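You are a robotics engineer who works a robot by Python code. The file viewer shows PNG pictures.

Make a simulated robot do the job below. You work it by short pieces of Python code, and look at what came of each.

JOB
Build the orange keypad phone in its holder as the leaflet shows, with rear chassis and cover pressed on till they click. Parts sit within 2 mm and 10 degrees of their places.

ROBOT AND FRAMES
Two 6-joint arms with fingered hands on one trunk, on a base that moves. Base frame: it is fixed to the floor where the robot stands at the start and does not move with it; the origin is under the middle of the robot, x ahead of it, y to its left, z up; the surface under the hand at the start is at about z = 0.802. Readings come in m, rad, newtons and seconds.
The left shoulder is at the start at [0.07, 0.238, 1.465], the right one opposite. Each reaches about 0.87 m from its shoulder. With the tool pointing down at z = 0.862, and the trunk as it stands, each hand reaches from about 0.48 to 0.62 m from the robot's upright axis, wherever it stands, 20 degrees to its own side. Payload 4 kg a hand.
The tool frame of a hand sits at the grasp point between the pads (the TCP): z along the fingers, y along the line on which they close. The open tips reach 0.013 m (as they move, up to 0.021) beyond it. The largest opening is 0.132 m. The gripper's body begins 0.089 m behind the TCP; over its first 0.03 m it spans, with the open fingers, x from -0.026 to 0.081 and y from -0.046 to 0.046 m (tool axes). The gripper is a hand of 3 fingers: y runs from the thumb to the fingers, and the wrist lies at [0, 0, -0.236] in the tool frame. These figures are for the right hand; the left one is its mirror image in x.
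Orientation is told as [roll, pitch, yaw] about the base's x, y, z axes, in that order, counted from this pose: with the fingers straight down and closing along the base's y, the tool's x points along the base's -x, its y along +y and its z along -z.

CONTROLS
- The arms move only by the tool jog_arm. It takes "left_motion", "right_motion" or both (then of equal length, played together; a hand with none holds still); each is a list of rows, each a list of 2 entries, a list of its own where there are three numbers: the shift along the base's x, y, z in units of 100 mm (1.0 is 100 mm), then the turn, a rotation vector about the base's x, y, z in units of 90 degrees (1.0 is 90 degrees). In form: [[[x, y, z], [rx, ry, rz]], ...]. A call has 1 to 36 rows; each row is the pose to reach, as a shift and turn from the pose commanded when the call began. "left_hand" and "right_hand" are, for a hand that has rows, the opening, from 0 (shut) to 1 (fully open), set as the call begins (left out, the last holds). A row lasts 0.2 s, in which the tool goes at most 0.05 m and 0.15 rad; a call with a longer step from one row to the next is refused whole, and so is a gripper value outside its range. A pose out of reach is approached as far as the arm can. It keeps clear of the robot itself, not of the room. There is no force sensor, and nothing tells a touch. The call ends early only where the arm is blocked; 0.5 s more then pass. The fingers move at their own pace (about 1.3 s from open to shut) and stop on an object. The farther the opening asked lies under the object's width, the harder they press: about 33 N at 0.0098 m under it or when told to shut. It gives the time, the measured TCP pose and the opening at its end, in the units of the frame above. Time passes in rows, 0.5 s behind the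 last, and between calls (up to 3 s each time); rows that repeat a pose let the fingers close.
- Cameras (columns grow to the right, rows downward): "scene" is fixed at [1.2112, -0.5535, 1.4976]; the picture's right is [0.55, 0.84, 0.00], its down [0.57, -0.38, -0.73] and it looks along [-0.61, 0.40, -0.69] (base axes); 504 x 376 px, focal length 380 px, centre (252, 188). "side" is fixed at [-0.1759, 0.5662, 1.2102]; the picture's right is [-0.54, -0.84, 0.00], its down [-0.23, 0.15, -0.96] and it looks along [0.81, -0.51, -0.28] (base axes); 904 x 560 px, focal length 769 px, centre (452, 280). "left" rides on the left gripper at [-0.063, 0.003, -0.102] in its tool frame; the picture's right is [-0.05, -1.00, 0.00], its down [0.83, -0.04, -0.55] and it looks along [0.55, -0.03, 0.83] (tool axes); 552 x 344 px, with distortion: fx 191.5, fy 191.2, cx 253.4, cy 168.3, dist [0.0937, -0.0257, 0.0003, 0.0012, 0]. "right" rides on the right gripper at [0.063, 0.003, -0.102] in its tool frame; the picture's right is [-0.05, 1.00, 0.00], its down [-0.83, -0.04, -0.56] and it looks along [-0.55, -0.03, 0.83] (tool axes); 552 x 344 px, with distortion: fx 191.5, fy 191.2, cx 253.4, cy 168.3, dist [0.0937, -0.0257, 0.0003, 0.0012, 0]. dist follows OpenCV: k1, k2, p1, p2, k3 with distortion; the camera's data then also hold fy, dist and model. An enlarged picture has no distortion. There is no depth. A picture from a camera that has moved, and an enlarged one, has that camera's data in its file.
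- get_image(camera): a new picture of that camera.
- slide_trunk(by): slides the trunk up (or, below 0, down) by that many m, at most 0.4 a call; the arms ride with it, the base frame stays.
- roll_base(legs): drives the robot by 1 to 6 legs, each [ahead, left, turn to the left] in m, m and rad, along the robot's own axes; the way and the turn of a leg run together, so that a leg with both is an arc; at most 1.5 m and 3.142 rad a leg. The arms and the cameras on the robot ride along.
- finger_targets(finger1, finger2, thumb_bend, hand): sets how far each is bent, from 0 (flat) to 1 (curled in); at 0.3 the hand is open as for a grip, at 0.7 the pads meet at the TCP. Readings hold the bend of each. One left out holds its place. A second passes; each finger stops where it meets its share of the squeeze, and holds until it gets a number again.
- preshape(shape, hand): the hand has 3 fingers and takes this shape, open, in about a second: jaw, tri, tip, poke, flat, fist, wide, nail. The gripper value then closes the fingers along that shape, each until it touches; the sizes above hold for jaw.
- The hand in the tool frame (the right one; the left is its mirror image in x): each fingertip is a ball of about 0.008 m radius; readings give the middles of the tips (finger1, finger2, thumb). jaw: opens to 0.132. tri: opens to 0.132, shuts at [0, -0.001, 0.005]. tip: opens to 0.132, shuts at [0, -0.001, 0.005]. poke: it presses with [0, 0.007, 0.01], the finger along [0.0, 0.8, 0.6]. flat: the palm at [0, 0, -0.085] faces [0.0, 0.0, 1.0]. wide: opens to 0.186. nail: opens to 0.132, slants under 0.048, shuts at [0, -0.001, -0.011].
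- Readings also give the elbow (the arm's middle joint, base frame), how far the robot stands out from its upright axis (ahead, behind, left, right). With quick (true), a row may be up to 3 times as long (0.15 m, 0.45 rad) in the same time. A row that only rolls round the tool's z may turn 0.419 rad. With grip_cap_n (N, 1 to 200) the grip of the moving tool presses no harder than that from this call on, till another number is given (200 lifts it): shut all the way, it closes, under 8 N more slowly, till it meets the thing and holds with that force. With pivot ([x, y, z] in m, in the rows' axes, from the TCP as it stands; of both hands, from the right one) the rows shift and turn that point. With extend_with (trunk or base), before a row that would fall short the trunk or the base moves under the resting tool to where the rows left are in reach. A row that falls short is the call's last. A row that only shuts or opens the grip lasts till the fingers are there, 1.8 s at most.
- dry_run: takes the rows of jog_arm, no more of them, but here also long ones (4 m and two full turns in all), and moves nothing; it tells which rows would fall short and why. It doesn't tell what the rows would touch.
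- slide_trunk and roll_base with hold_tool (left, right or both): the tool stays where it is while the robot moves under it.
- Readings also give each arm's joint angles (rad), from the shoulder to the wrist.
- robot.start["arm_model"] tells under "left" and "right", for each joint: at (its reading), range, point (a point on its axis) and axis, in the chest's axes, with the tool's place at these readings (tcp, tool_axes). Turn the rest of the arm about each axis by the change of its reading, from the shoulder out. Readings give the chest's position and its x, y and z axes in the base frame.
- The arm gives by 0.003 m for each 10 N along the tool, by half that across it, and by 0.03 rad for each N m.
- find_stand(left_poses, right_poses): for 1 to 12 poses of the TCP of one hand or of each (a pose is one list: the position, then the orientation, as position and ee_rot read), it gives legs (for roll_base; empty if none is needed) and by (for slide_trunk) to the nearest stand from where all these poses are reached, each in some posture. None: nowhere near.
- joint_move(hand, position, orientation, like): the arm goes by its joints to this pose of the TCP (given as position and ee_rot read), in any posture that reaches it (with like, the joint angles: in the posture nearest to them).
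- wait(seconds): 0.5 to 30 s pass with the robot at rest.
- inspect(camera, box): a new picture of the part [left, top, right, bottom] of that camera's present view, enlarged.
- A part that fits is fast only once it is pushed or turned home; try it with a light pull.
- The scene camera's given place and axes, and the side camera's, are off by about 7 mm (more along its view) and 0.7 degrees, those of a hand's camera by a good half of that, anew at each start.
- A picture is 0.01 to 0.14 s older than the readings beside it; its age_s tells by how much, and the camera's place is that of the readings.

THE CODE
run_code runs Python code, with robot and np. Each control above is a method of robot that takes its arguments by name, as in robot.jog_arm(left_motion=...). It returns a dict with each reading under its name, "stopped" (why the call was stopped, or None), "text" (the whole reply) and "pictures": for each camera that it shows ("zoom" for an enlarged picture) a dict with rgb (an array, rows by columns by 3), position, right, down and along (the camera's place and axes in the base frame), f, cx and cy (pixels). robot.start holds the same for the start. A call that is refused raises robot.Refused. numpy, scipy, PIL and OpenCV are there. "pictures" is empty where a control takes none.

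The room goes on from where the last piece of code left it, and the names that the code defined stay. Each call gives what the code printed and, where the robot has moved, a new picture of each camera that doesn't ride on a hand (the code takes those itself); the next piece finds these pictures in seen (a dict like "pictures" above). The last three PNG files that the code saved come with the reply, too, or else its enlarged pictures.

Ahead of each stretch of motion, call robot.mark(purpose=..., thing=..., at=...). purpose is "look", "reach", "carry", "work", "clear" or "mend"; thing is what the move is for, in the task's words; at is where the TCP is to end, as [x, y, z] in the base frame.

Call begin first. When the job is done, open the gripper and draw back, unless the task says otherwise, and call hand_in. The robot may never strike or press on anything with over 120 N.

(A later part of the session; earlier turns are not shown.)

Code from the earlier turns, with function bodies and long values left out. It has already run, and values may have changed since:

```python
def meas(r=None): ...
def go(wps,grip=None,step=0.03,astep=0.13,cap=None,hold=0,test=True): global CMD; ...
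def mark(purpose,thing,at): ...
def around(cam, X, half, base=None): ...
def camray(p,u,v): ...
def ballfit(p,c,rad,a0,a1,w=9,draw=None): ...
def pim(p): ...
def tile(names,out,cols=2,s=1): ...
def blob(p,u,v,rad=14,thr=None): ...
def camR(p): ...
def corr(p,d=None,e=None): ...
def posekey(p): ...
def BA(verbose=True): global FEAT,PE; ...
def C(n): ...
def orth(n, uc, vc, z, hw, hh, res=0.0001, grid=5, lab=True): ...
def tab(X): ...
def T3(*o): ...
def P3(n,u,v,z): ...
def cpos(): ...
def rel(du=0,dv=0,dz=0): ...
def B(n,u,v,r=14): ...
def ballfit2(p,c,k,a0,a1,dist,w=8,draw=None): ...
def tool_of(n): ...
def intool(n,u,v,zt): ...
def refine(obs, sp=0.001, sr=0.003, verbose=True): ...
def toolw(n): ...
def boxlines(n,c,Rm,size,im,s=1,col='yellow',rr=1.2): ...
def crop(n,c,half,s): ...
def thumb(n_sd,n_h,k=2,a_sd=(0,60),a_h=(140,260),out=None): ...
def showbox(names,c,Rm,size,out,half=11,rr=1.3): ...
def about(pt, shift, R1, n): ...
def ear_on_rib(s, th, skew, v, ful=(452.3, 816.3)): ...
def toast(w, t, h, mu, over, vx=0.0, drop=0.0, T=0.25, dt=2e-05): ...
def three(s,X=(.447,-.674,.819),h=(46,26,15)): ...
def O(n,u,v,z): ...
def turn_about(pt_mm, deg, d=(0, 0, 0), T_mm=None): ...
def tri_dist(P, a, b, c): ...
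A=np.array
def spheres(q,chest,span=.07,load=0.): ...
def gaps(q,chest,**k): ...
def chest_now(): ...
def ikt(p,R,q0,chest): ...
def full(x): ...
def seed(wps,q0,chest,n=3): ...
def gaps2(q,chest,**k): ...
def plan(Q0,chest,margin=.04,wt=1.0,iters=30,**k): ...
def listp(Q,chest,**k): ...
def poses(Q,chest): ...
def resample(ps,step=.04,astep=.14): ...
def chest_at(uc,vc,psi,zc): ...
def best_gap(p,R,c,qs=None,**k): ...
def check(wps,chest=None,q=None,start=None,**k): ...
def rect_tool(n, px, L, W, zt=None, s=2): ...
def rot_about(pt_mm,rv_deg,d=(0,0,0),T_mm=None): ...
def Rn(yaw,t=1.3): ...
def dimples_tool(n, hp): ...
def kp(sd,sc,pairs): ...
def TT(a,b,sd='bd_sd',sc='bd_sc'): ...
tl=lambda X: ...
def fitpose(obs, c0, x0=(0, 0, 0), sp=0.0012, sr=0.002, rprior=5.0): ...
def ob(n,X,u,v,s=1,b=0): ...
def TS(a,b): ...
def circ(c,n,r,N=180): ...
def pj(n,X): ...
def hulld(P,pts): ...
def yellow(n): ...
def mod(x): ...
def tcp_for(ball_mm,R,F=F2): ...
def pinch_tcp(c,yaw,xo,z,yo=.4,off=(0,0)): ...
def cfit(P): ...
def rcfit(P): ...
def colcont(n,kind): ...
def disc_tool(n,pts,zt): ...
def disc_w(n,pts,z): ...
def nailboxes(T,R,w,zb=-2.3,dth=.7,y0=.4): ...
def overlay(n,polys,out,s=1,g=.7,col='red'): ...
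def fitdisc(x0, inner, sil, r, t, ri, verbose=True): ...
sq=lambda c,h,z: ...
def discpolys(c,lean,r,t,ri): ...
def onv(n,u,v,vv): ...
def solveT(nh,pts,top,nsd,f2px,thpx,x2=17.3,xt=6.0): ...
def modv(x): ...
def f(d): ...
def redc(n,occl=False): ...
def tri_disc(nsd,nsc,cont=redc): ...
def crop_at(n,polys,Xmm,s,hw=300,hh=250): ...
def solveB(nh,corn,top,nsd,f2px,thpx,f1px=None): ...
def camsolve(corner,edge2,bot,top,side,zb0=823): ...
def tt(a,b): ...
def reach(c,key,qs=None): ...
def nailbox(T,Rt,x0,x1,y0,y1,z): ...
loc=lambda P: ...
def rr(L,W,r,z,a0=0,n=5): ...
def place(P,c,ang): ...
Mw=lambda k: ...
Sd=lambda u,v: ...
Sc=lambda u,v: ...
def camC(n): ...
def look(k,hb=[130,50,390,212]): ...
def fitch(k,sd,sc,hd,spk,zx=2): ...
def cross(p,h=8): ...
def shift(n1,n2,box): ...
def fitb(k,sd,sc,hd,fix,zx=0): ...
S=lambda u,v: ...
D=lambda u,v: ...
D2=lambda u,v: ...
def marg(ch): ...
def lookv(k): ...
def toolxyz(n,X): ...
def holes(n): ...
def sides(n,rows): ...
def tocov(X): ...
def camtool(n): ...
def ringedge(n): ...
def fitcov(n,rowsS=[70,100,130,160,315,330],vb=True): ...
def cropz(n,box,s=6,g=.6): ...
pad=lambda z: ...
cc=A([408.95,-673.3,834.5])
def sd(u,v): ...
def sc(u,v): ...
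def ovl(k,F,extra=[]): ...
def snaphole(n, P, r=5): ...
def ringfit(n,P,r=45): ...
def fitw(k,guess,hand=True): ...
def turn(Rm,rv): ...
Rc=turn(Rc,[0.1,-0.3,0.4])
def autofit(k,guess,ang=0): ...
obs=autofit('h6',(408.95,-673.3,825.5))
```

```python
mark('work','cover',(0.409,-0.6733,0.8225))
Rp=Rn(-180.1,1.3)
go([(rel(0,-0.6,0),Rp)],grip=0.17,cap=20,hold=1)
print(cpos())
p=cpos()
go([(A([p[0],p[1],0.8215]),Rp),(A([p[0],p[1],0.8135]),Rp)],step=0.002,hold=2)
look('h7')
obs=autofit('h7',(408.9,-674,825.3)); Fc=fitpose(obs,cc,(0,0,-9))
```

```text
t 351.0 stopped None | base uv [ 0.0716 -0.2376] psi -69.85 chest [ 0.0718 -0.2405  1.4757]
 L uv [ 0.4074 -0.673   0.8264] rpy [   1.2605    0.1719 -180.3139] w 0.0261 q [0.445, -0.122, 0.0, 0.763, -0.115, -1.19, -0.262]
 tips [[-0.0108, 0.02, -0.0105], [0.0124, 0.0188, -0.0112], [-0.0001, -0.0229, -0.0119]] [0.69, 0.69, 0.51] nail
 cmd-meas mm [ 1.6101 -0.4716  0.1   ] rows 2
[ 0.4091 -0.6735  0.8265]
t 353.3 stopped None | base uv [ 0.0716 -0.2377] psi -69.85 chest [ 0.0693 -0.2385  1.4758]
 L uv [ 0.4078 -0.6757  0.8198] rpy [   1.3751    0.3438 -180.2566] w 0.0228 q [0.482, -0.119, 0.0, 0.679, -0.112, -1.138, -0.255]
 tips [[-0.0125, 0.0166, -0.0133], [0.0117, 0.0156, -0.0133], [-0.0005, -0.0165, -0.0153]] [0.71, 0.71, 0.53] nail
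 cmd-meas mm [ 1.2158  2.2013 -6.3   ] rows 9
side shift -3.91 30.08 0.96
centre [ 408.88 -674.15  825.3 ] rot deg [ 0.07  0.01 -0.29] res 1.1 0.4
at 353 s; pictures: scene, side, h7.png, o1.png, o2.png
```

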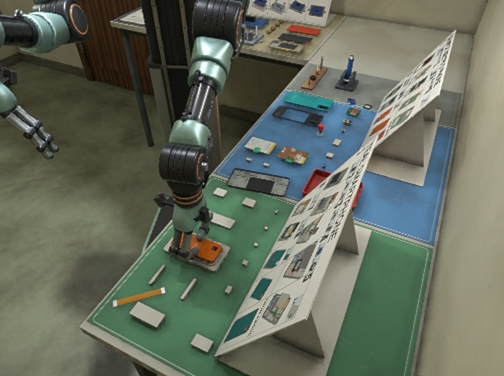

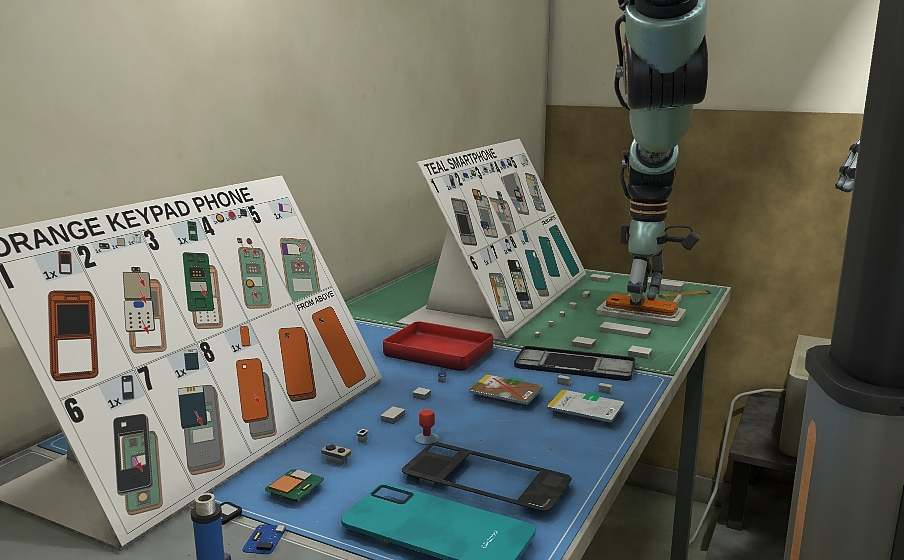

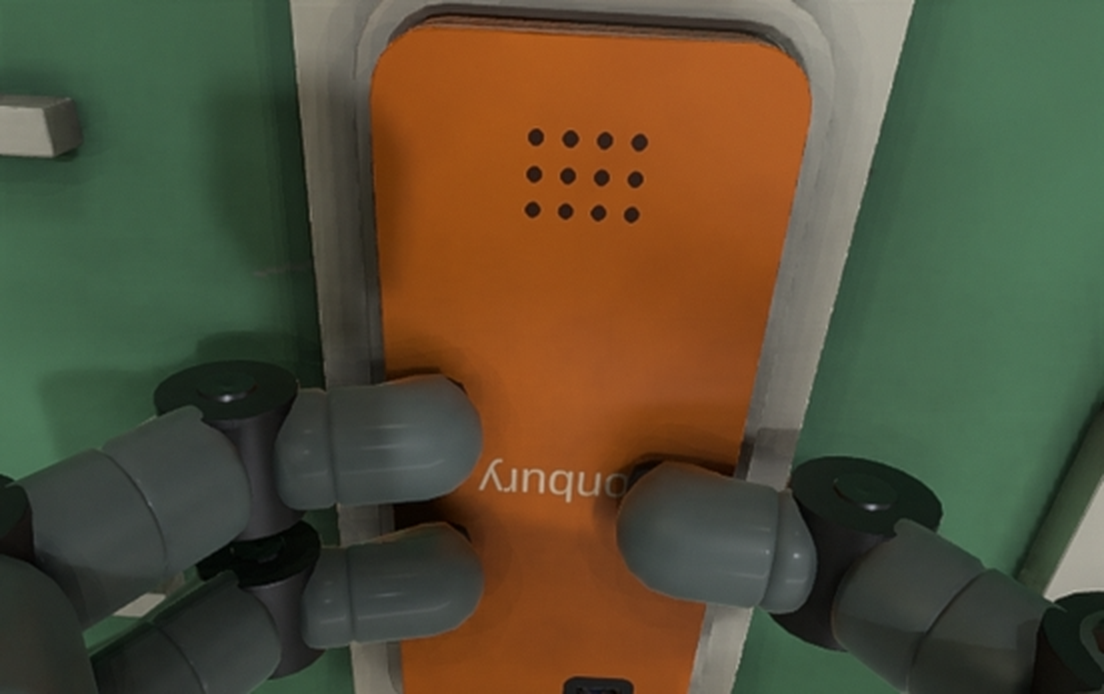

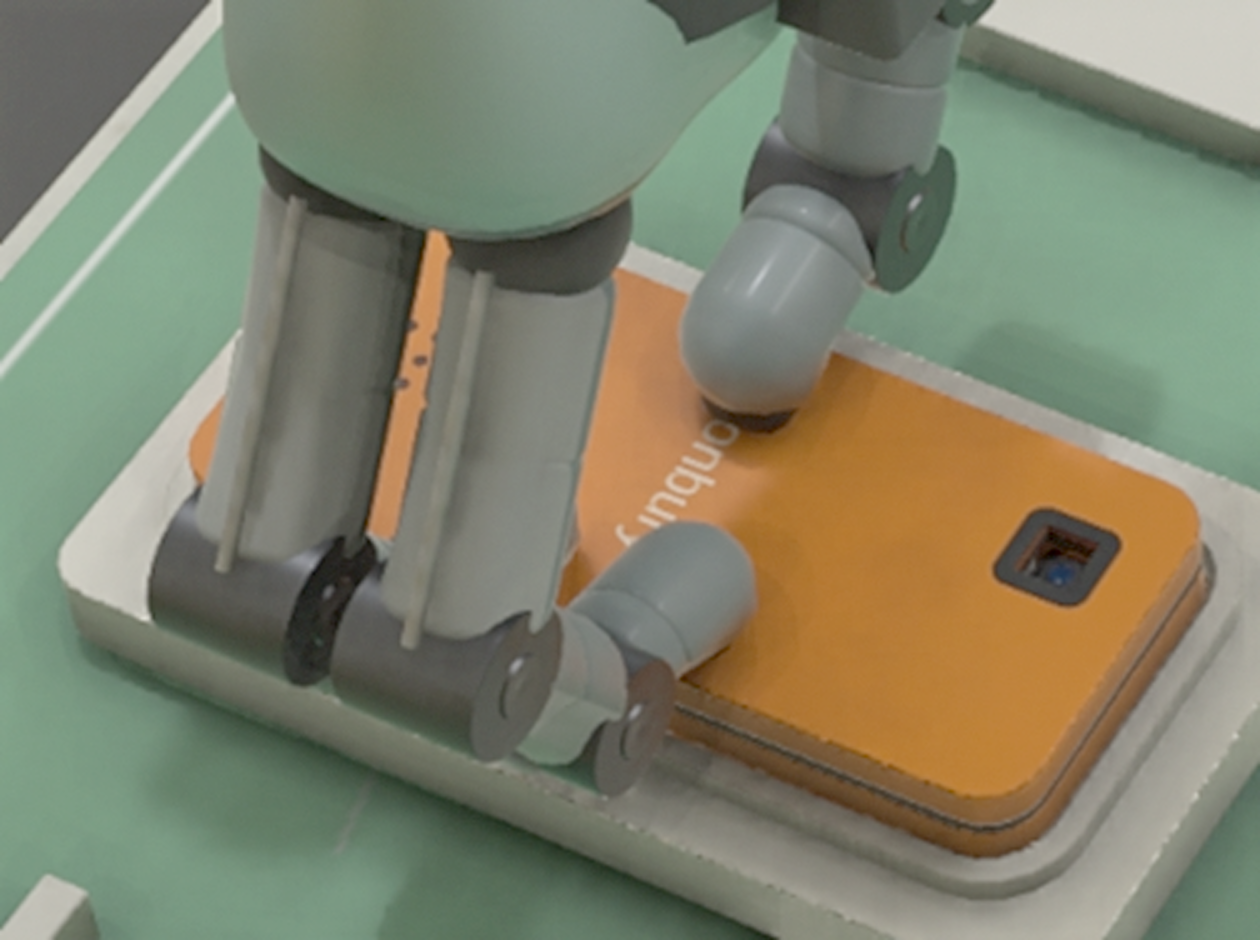

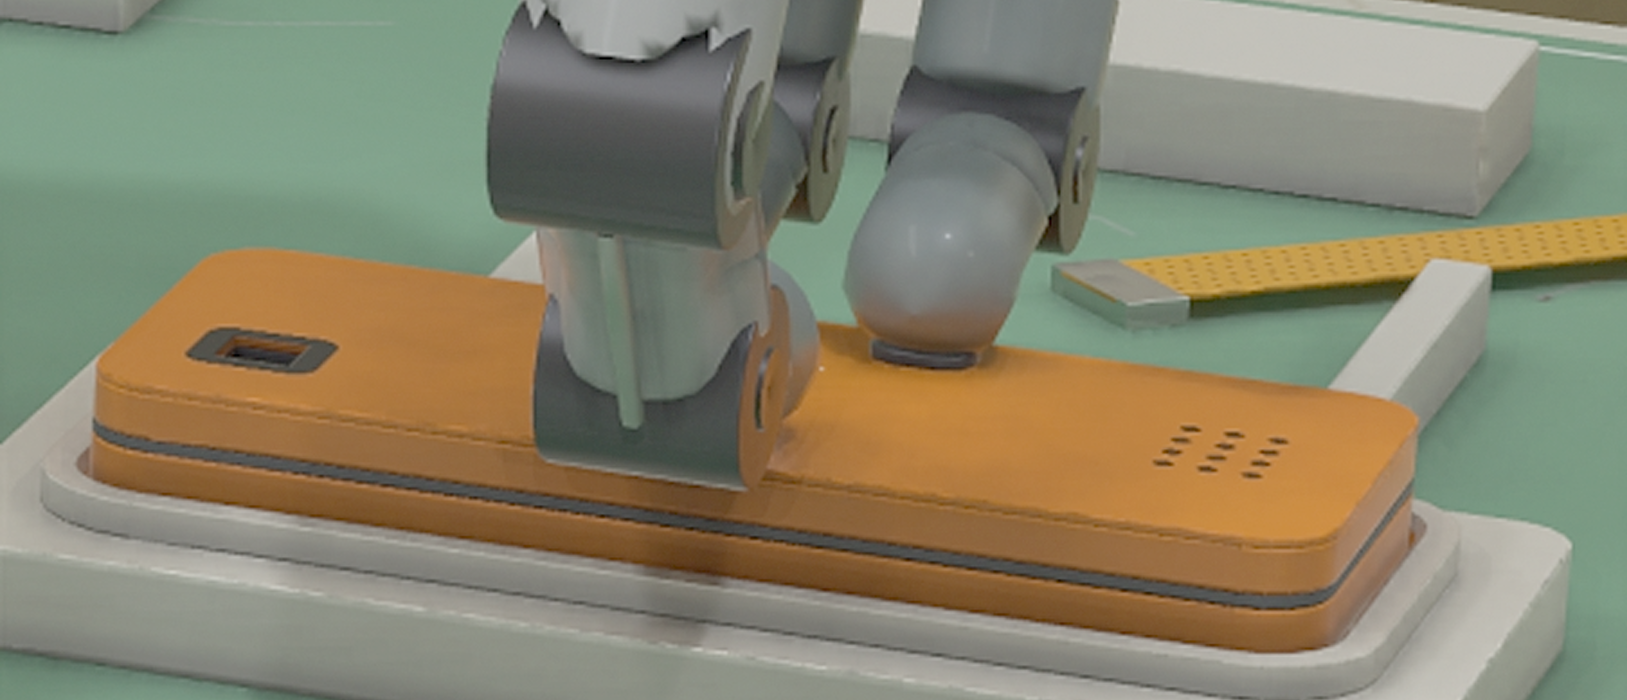

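```python
go([(rel(0,0,-2.2),Rp)],step=0.0012,hold=1)
look('h8')
p=cpos()
go([(A([p[0],p[1],0.8265]),Rp)],step=0.004)
look('h9')
obs=autofit('h9',(408.9,-674,825.3)); Fc=fitpose(obs,cc,(0,0,-9)); fitcov('h9')
```

```text
t 354.0 stopped None | base uv [ 0.0716 -0.2376] psi -69.85 chest [ 0.0705 -0.2371  1.476 ]
 L uv [ 0.4078 -0.6759  0.8199] rpy [   1.547     0.2865 -180.2566] w 0.0216 q [0.489, -0.117, 0.0, 0.665, -0.11, -1.129, -0.255]
 tips [[-0.0125, 0.0166, -0.0133], [0.0117, 0.0156, -0.0133], [0.0002, -0.0181, -0.0149]] [0.71, 0.71, 0.53] nail
 cmd-meas mm [ 1.2315  2.4244 -8.6   ] rows 3
t 355.1 stopped None | base uv [ 0.0716 -0.2376] psi -69.85 chest [ 0.0719 -0.2403  1.4762]
 L uv [ 0.4072 -0.6708  0.8278] rpy [   1.3178    0.1719 -180.3712] w 0.0215 q [0.44, -0.12, 0.0, 0.771, -0.115, -1.194, -0.264]
 tips [[-0.012, 0.0168, -0.0109], [0.0124, 0.0185, -0.0105], [-0.0004, -0.0202, -0.0124]] [0.69, 0.69, 0.53] nail
 cmd-meas mm [ 1.8127 -2.6827 -1.3   ] rows 4
side shift -4.34 30.89 0.97
centre [ 408.74 -673.31  825.47] rot deg [ 0.07  0.03 -0.55] res 1.0 0.38
h9 centre [-0.17  0.95  1.49] rot [ 1.45 -0.38 -0.1 ] top at f1,f2,th [np.float64(2.02), np.float64(2.17), np.float64(0.88)] res 0.17
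at 355 s; pictures: scene, side, h9.png, o1.png, o2.png
```

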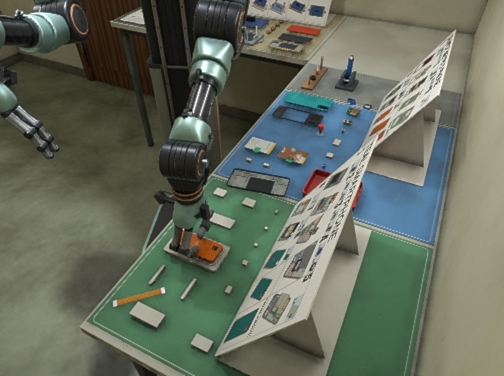

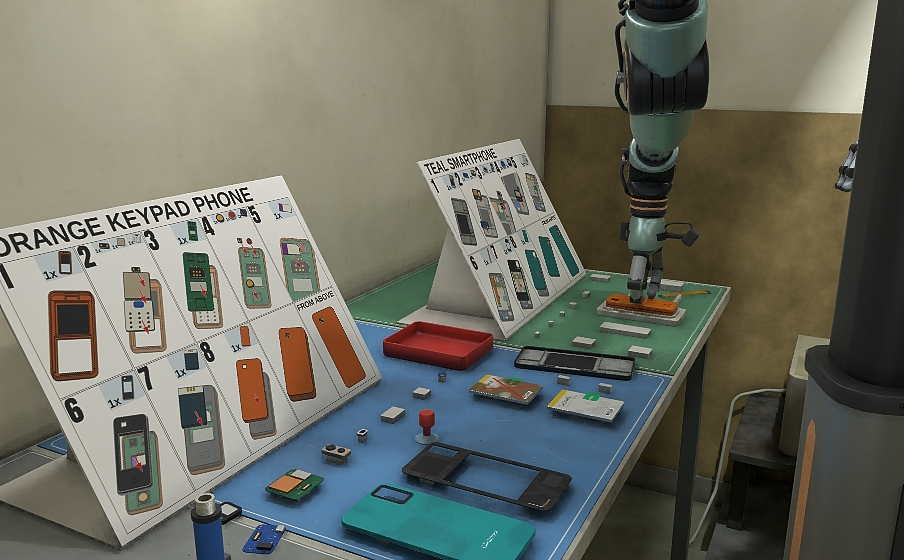

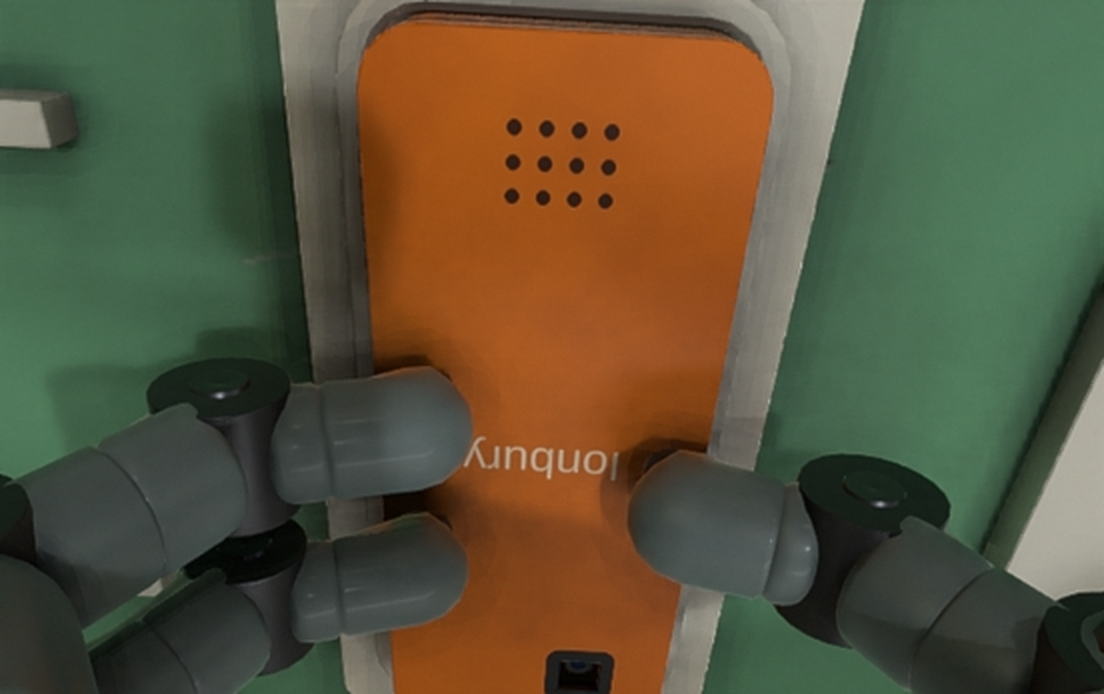

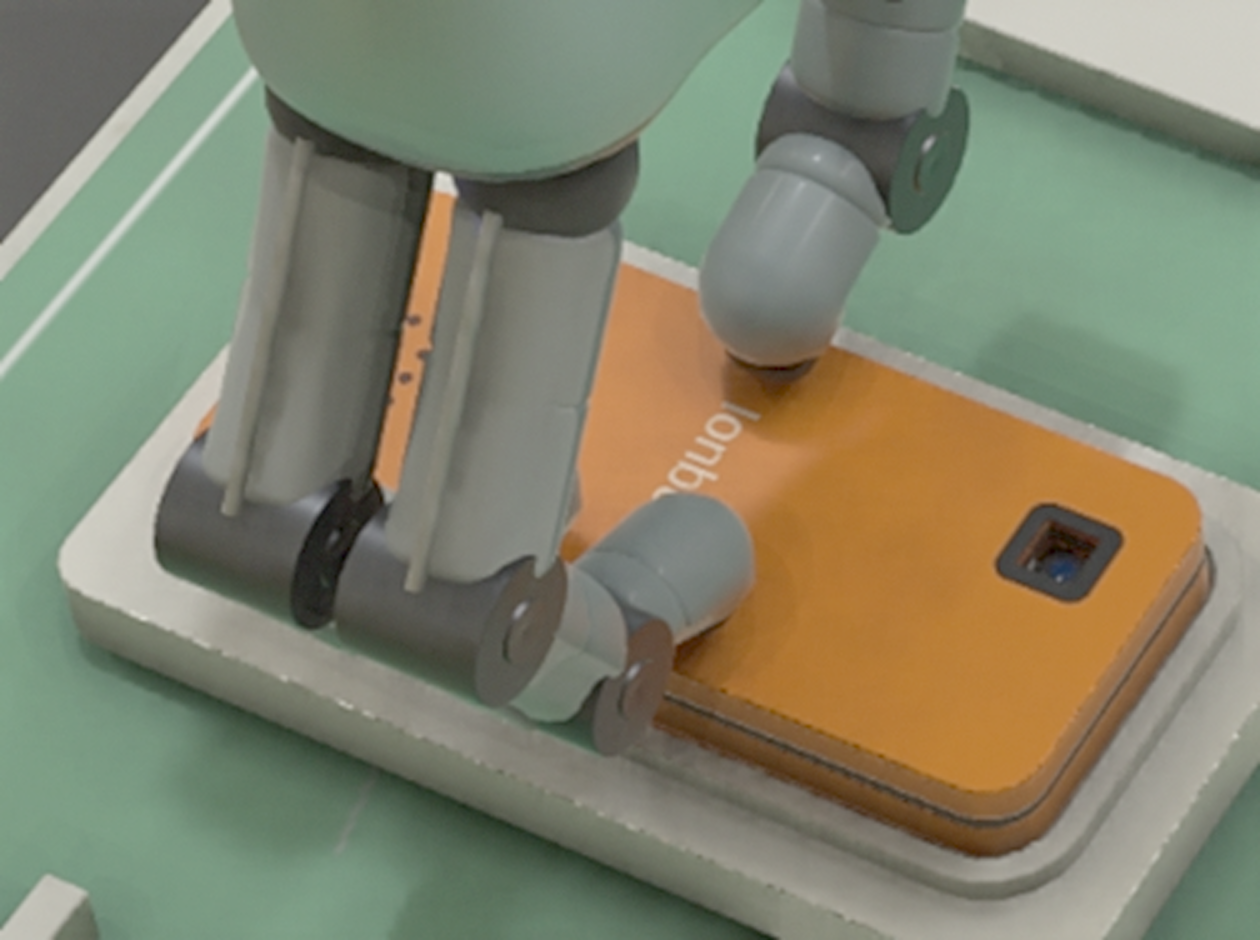

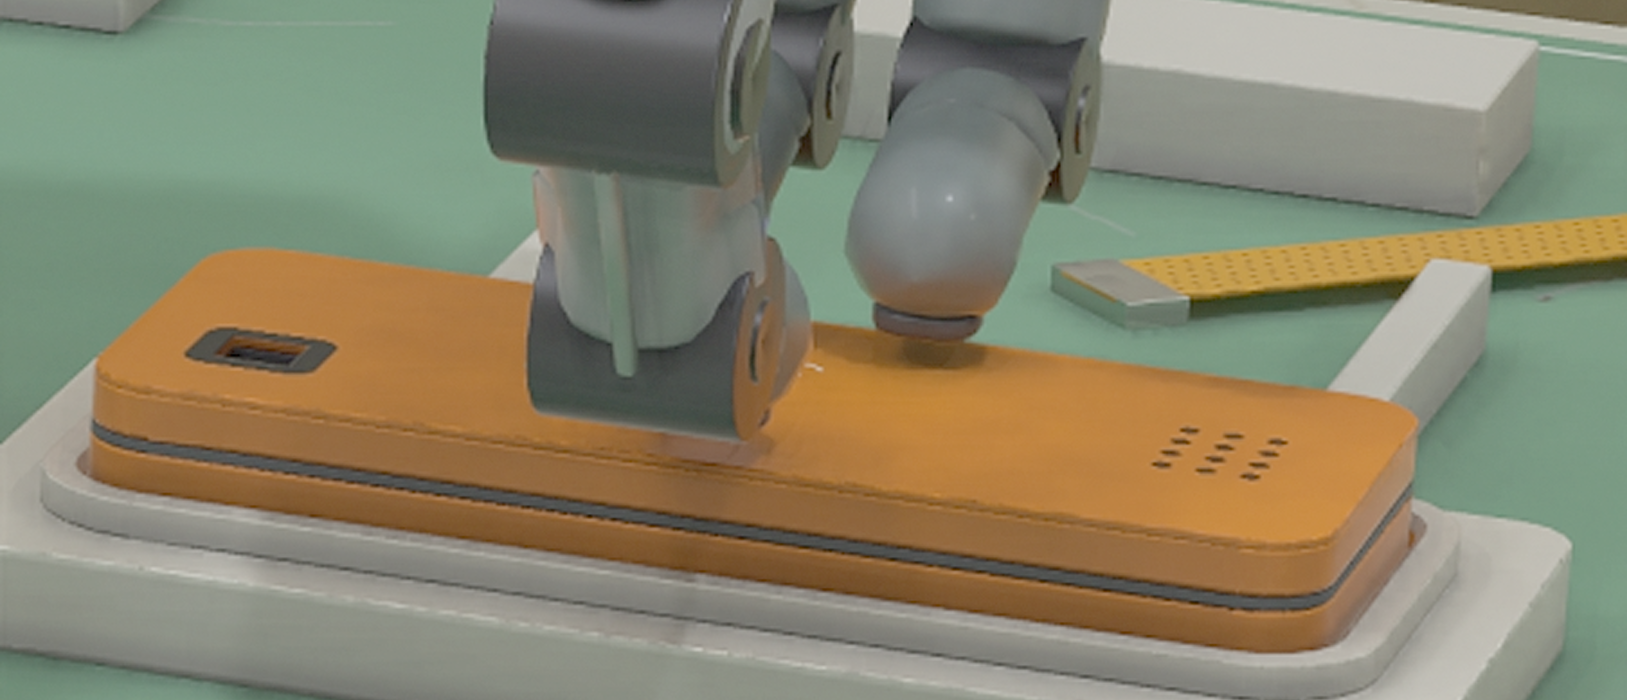

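```python
mark('work','cover',(0.409,-0.6745,0.820))
go([(rel(0,-1.3,0),Rp)],grip=0.356,cap=20,hold=1)
look('i0'); Rm,t=fitcov('i0')
```

```text
t 355.8 stopped None | base uv [ 0.0716 -0.2376] psi -69.85 chest [ 0.072  -0.2405  1.4763]
 L uv [ 0.4065 -0.6748  0.8266] rpy [   1.3178    0.1719 -180.3712] w 0.0486 q [0.449, -0.122, 0.0, 0.759, -0.115, -1.19, -0.262]
 tips [[-0.012, 0.0312, -0.0111], [0.0114, 0.0313, -0.0115], [-0.0004, -0.0326, -0.0119]] [0.6, 0.59, 0.42] nail
 cmd-meas mm [ 2.5421  0.0008 -0.1   ] rows 2
i0 centre [ 0.08 -1.28  2.75] rot [ 1.37 -0.39 -0.08] top at f1,f2,th [np.float64(3.24), np.float64(3.4), np.float64(2.18)] res 0.11
at 356 s; pictures: scene, side, i0.png, o1.png, o2.png
```

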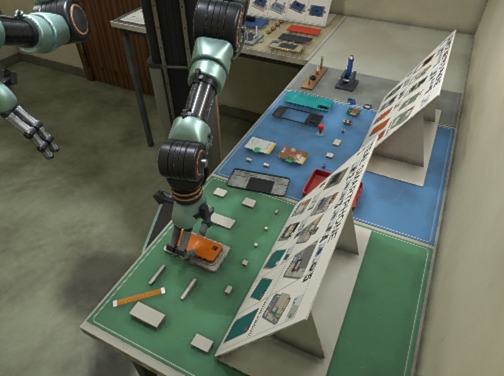

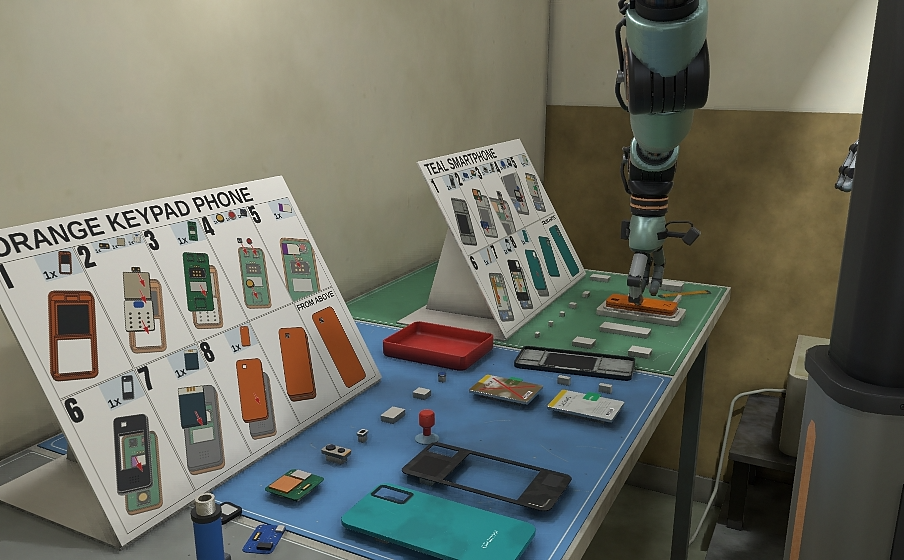

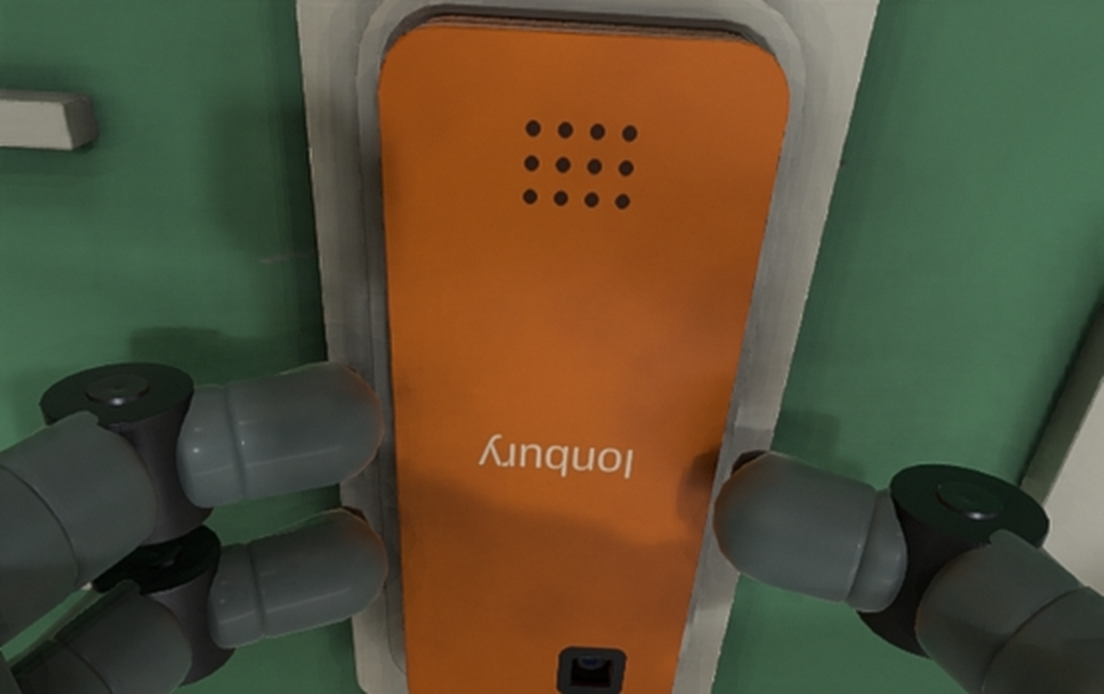

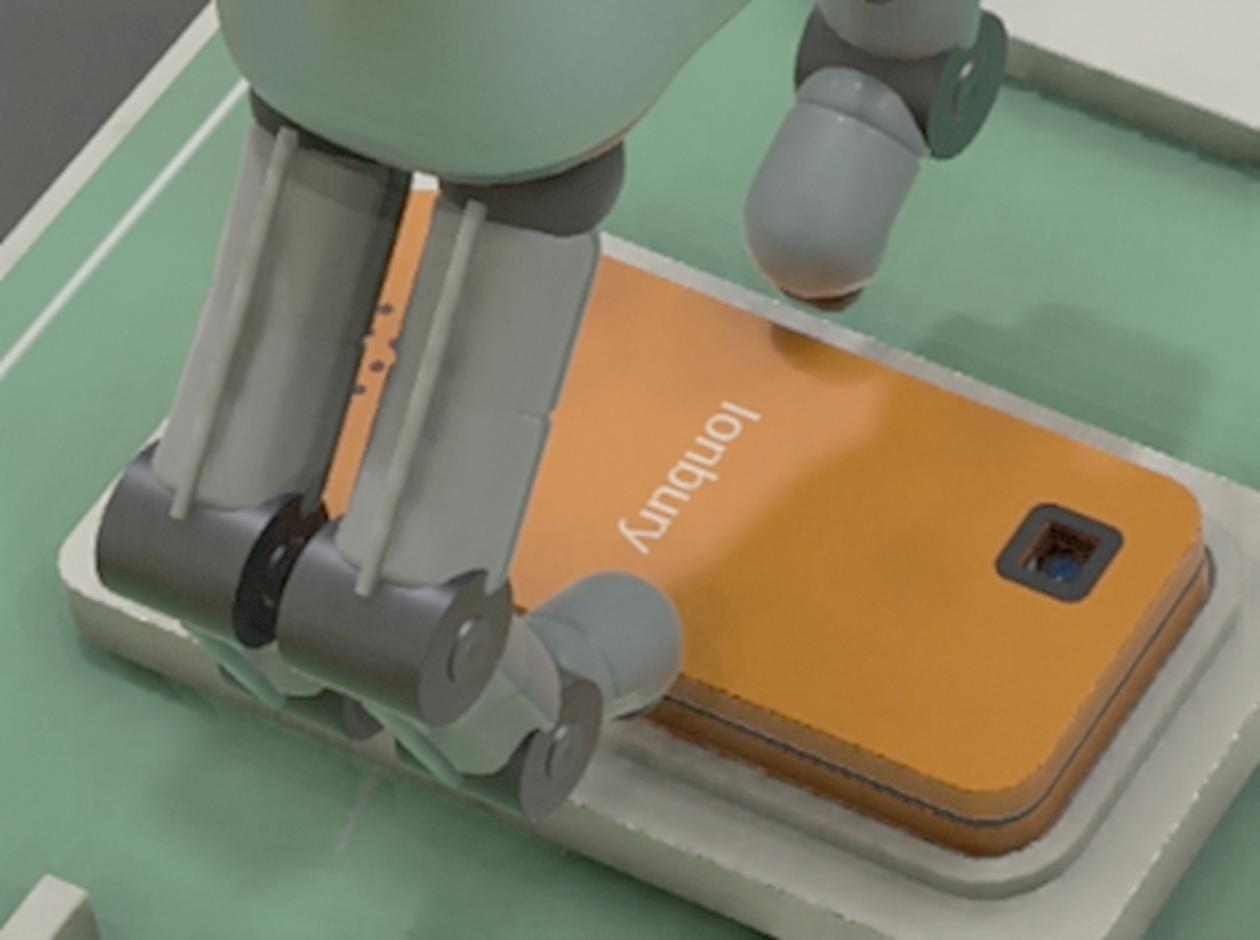

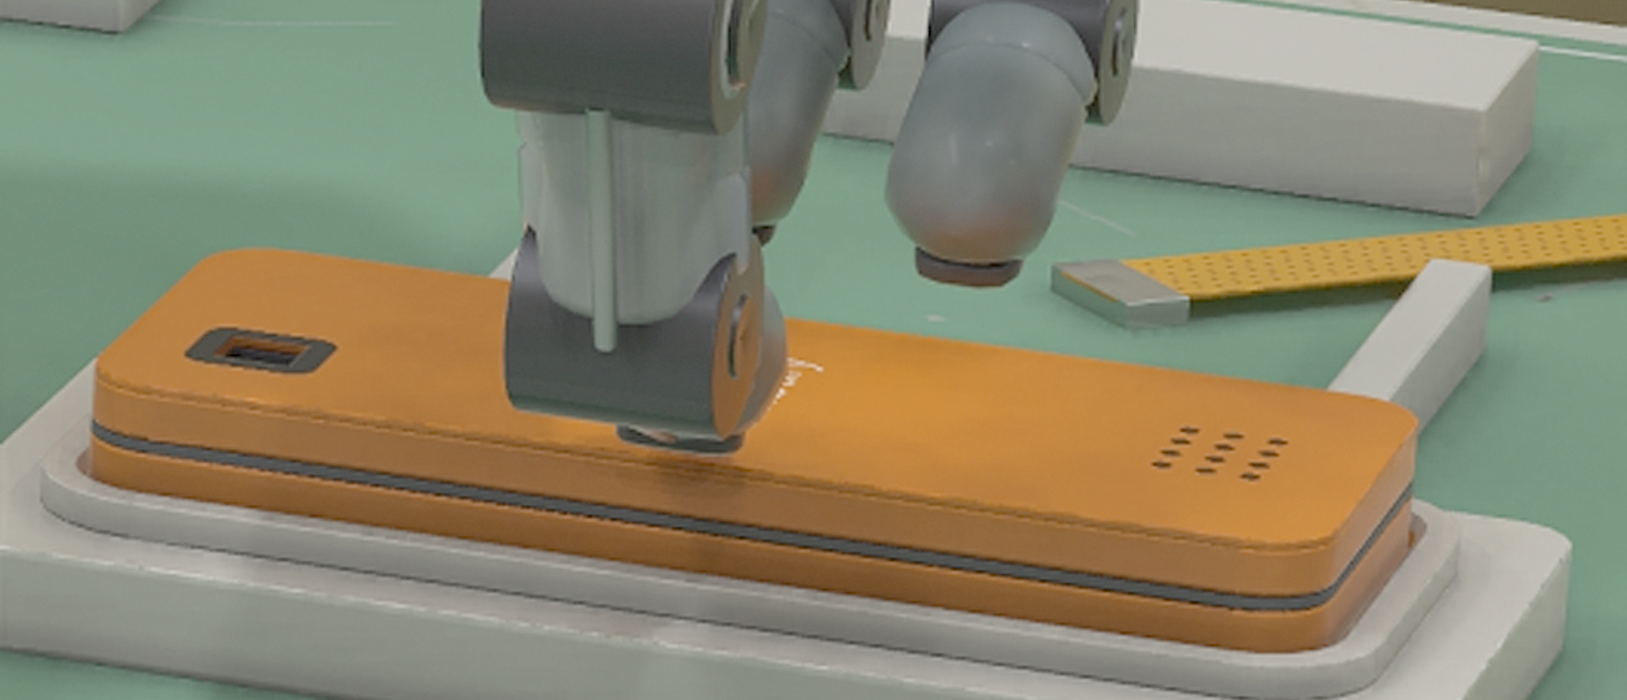

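```python
go([(rel(0,0.3,-7.7),Rp)],step=0.003,hold=1)
look('i1'); Rm,t=fitcov('i1')
```

```text
t 356.7 stopped None | base uv [ 0.0716 -0.2376] psi -69.85 chest [ 0.0721 -0.2404  1.4763]
 L uv [ 0.407  -0.6735  0.8174] rpy [   1.3178    0.1719 -180.3712] w 0.0486 q [0.469, -0.119, 0.0, 0.698, -0.113, -1.148, -0.257]
 tips [[-0.012, 0.0312, -0.0111], [0.0123, 0.032, -0.0117], [-0.0004, -0.0326, -0.0119]] [0.59, 0.59, 0.42] nail
 cmd-meas mm [ 2.0016 -1.0061  1.4   ] rows 4
i1 centre [-0.05 -0.22 -5.16] rot [ 1.26 -0.37 -0.08] top at f1,f2,th [np.float64(-4.71), np.float64(-4.55), np.float64(-5.68)] res 0.09
at 357 s; pictures: scene, side, i1.png, o1.png, o2.png
```

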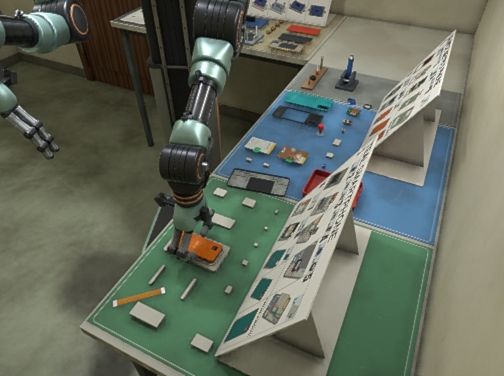

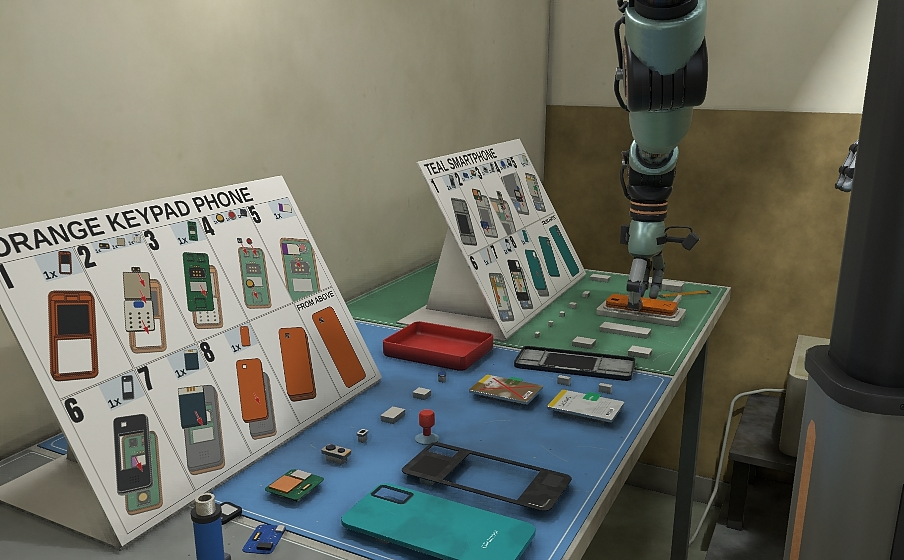

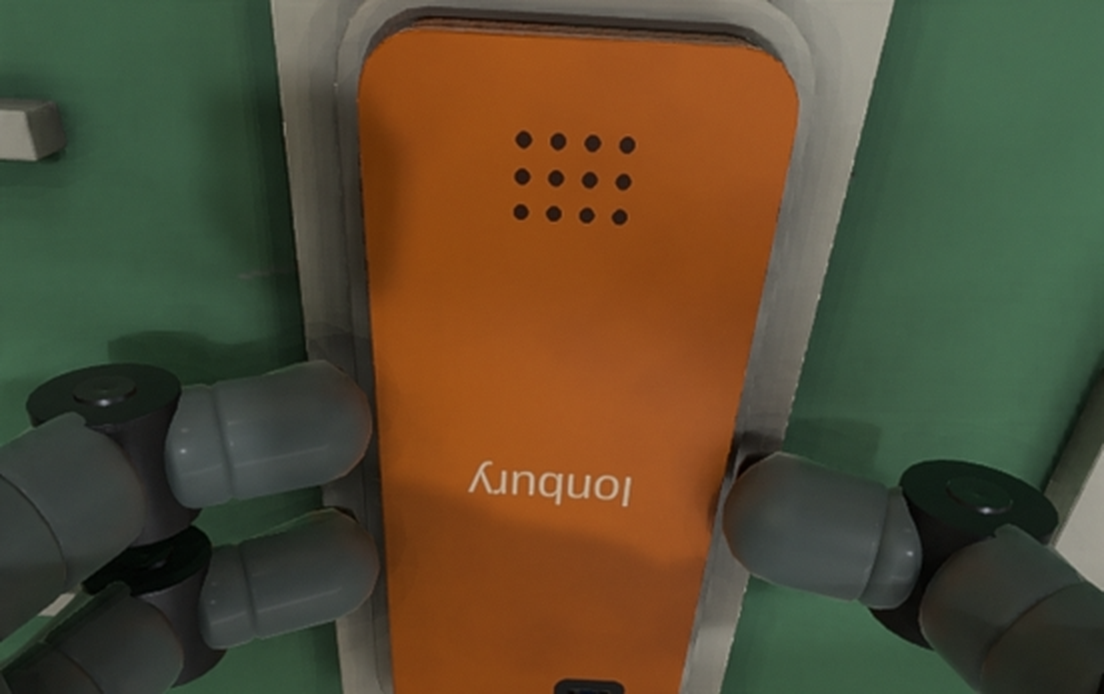

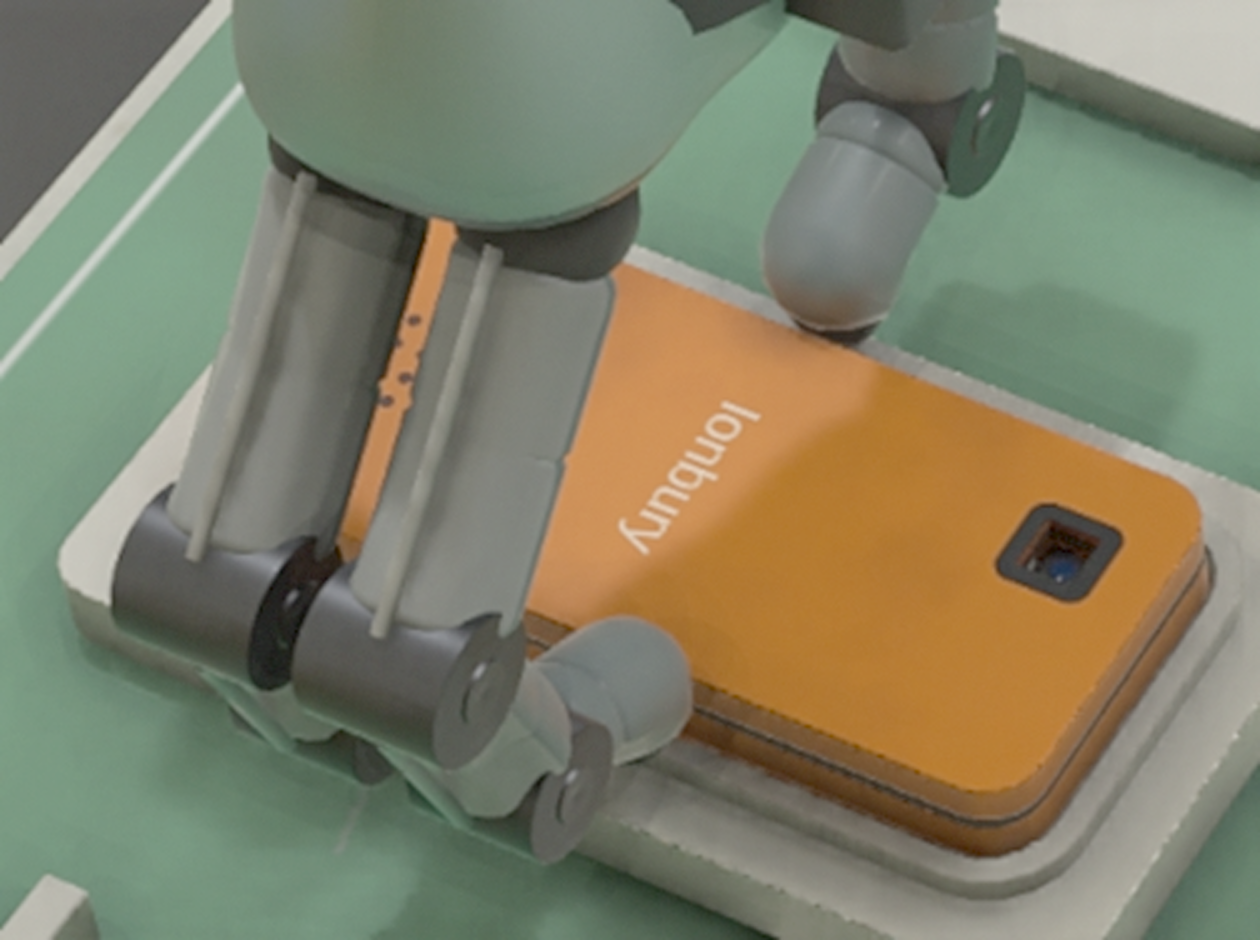

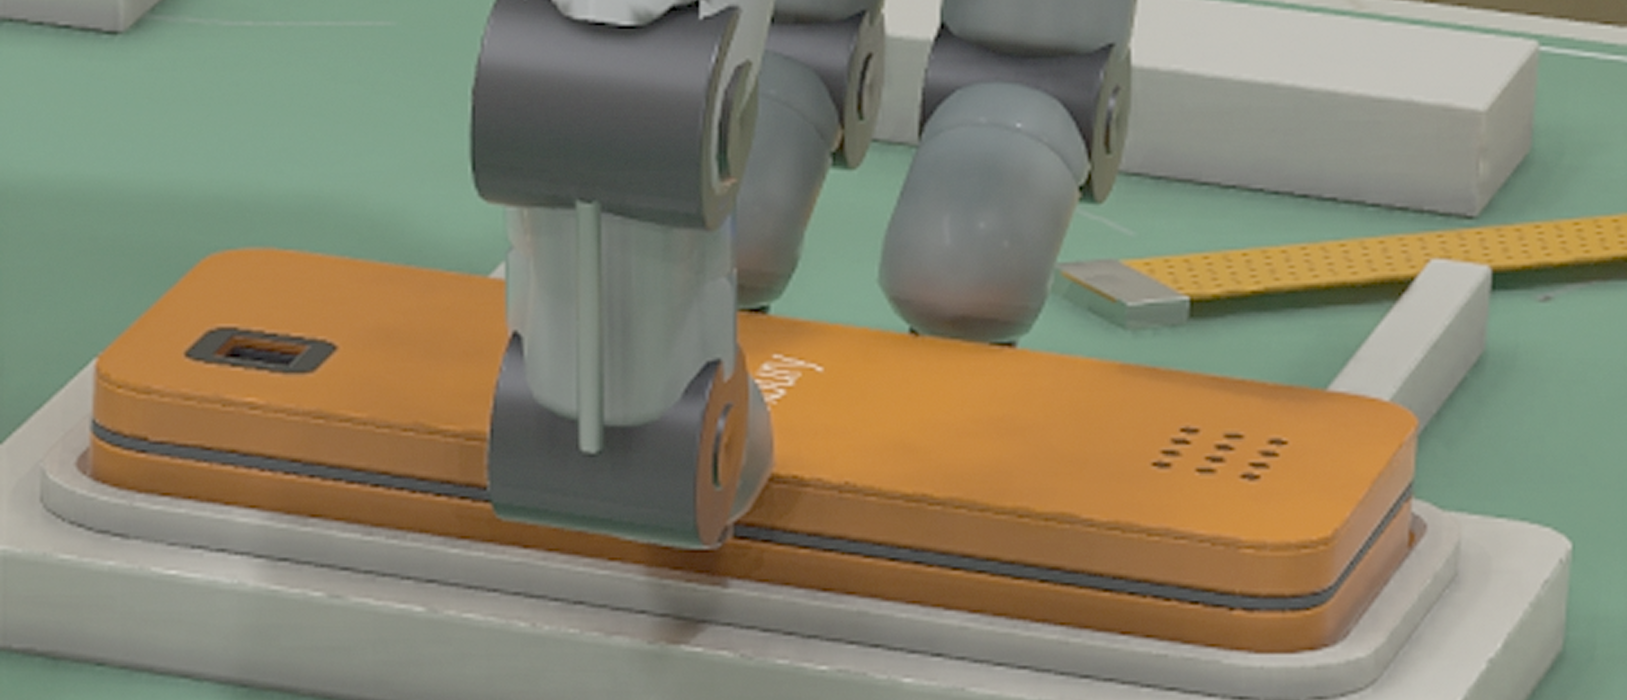

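```python
go([(rel(0,0,0),Rp)],grip=0.29,cap=5,hold=3)
look('i2'); fitcov('i2')
go([(rel(0,0,4.2),Rp)],step=0.0015,hold=1)
look('i3'); fitcov('i3')
obs=autofit('i3',(408.8,-673.5,827.5)); Fc=fitpose(obs,cc,(0,0,-7))
```

```text
t 358.1 stopped None | base uv [ 0.0716 -0.2376] psi -69.85 chest [ 0.0717 -0.2398  1.4764]
 L uv [ 0.4092 -0.6744  0.8199] rpy [   1.3178    0.2865 -180.3139] w 0.0418 q [0.469, -0.119, 0.0, 0.7, -0.112, -1.148, -0.257]
 tips [[-0.0123, 0.0284, -0.0106], [0.0117, 0.0284, -0.0116], [0.0006, -0.0298, -0.0121]] [0.61, 0.61, 0.44] nail
 cmd-meas mm [-0.1309 -0.0935 -1.1   ] rows 4
i2 centre [-0.06  0.4  -5.13] rot [ 1.52 -0.4  -0.11] top at f1,f2,th [np.float64(-4.58), np.float64(-4.41), np.float64(-5.77)] res 0.15
t 359.2 stopped None | base uv [ 0.0716 -0.2376] psi -69.85 chest [ 0.0721 -0.2404  1.4763]
 L uv [ 0.4073 -0.6736  0.8242] rpy [   1.2032    0.1719 -180.3139] w 0.0409 q [0.459, -0.12, 0.0, 0.73, -0.113, -1.169, -0.258]
 tips [[-0.0123, 0.0284, -0.0106], [0.0117, 0.0284, -0.0116], [-0.0001, -0.0297, -0.0118]] [0.61, 0.61, 0.45] nail
 cmd-meas mm [ 1.7433 -0.8534 -1.2   ] rows 4
i3 centre [-0.05  1.08 -4.12] rot [ 3.16 -0.63 -0.15] top at f1,f2,th [np.float64(-2.93), np.float64(-2.66), np.float64(-5.44)] res 0.13
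side shift -1.14 15.55 0.82
centre [ 408.71 -674.61  827.65] rot deg [ 0.03  0.02 -0.32] res 1.0 0.38
at 359 s; pictures: scene, side, i3.png, o1.png, o2.png
```

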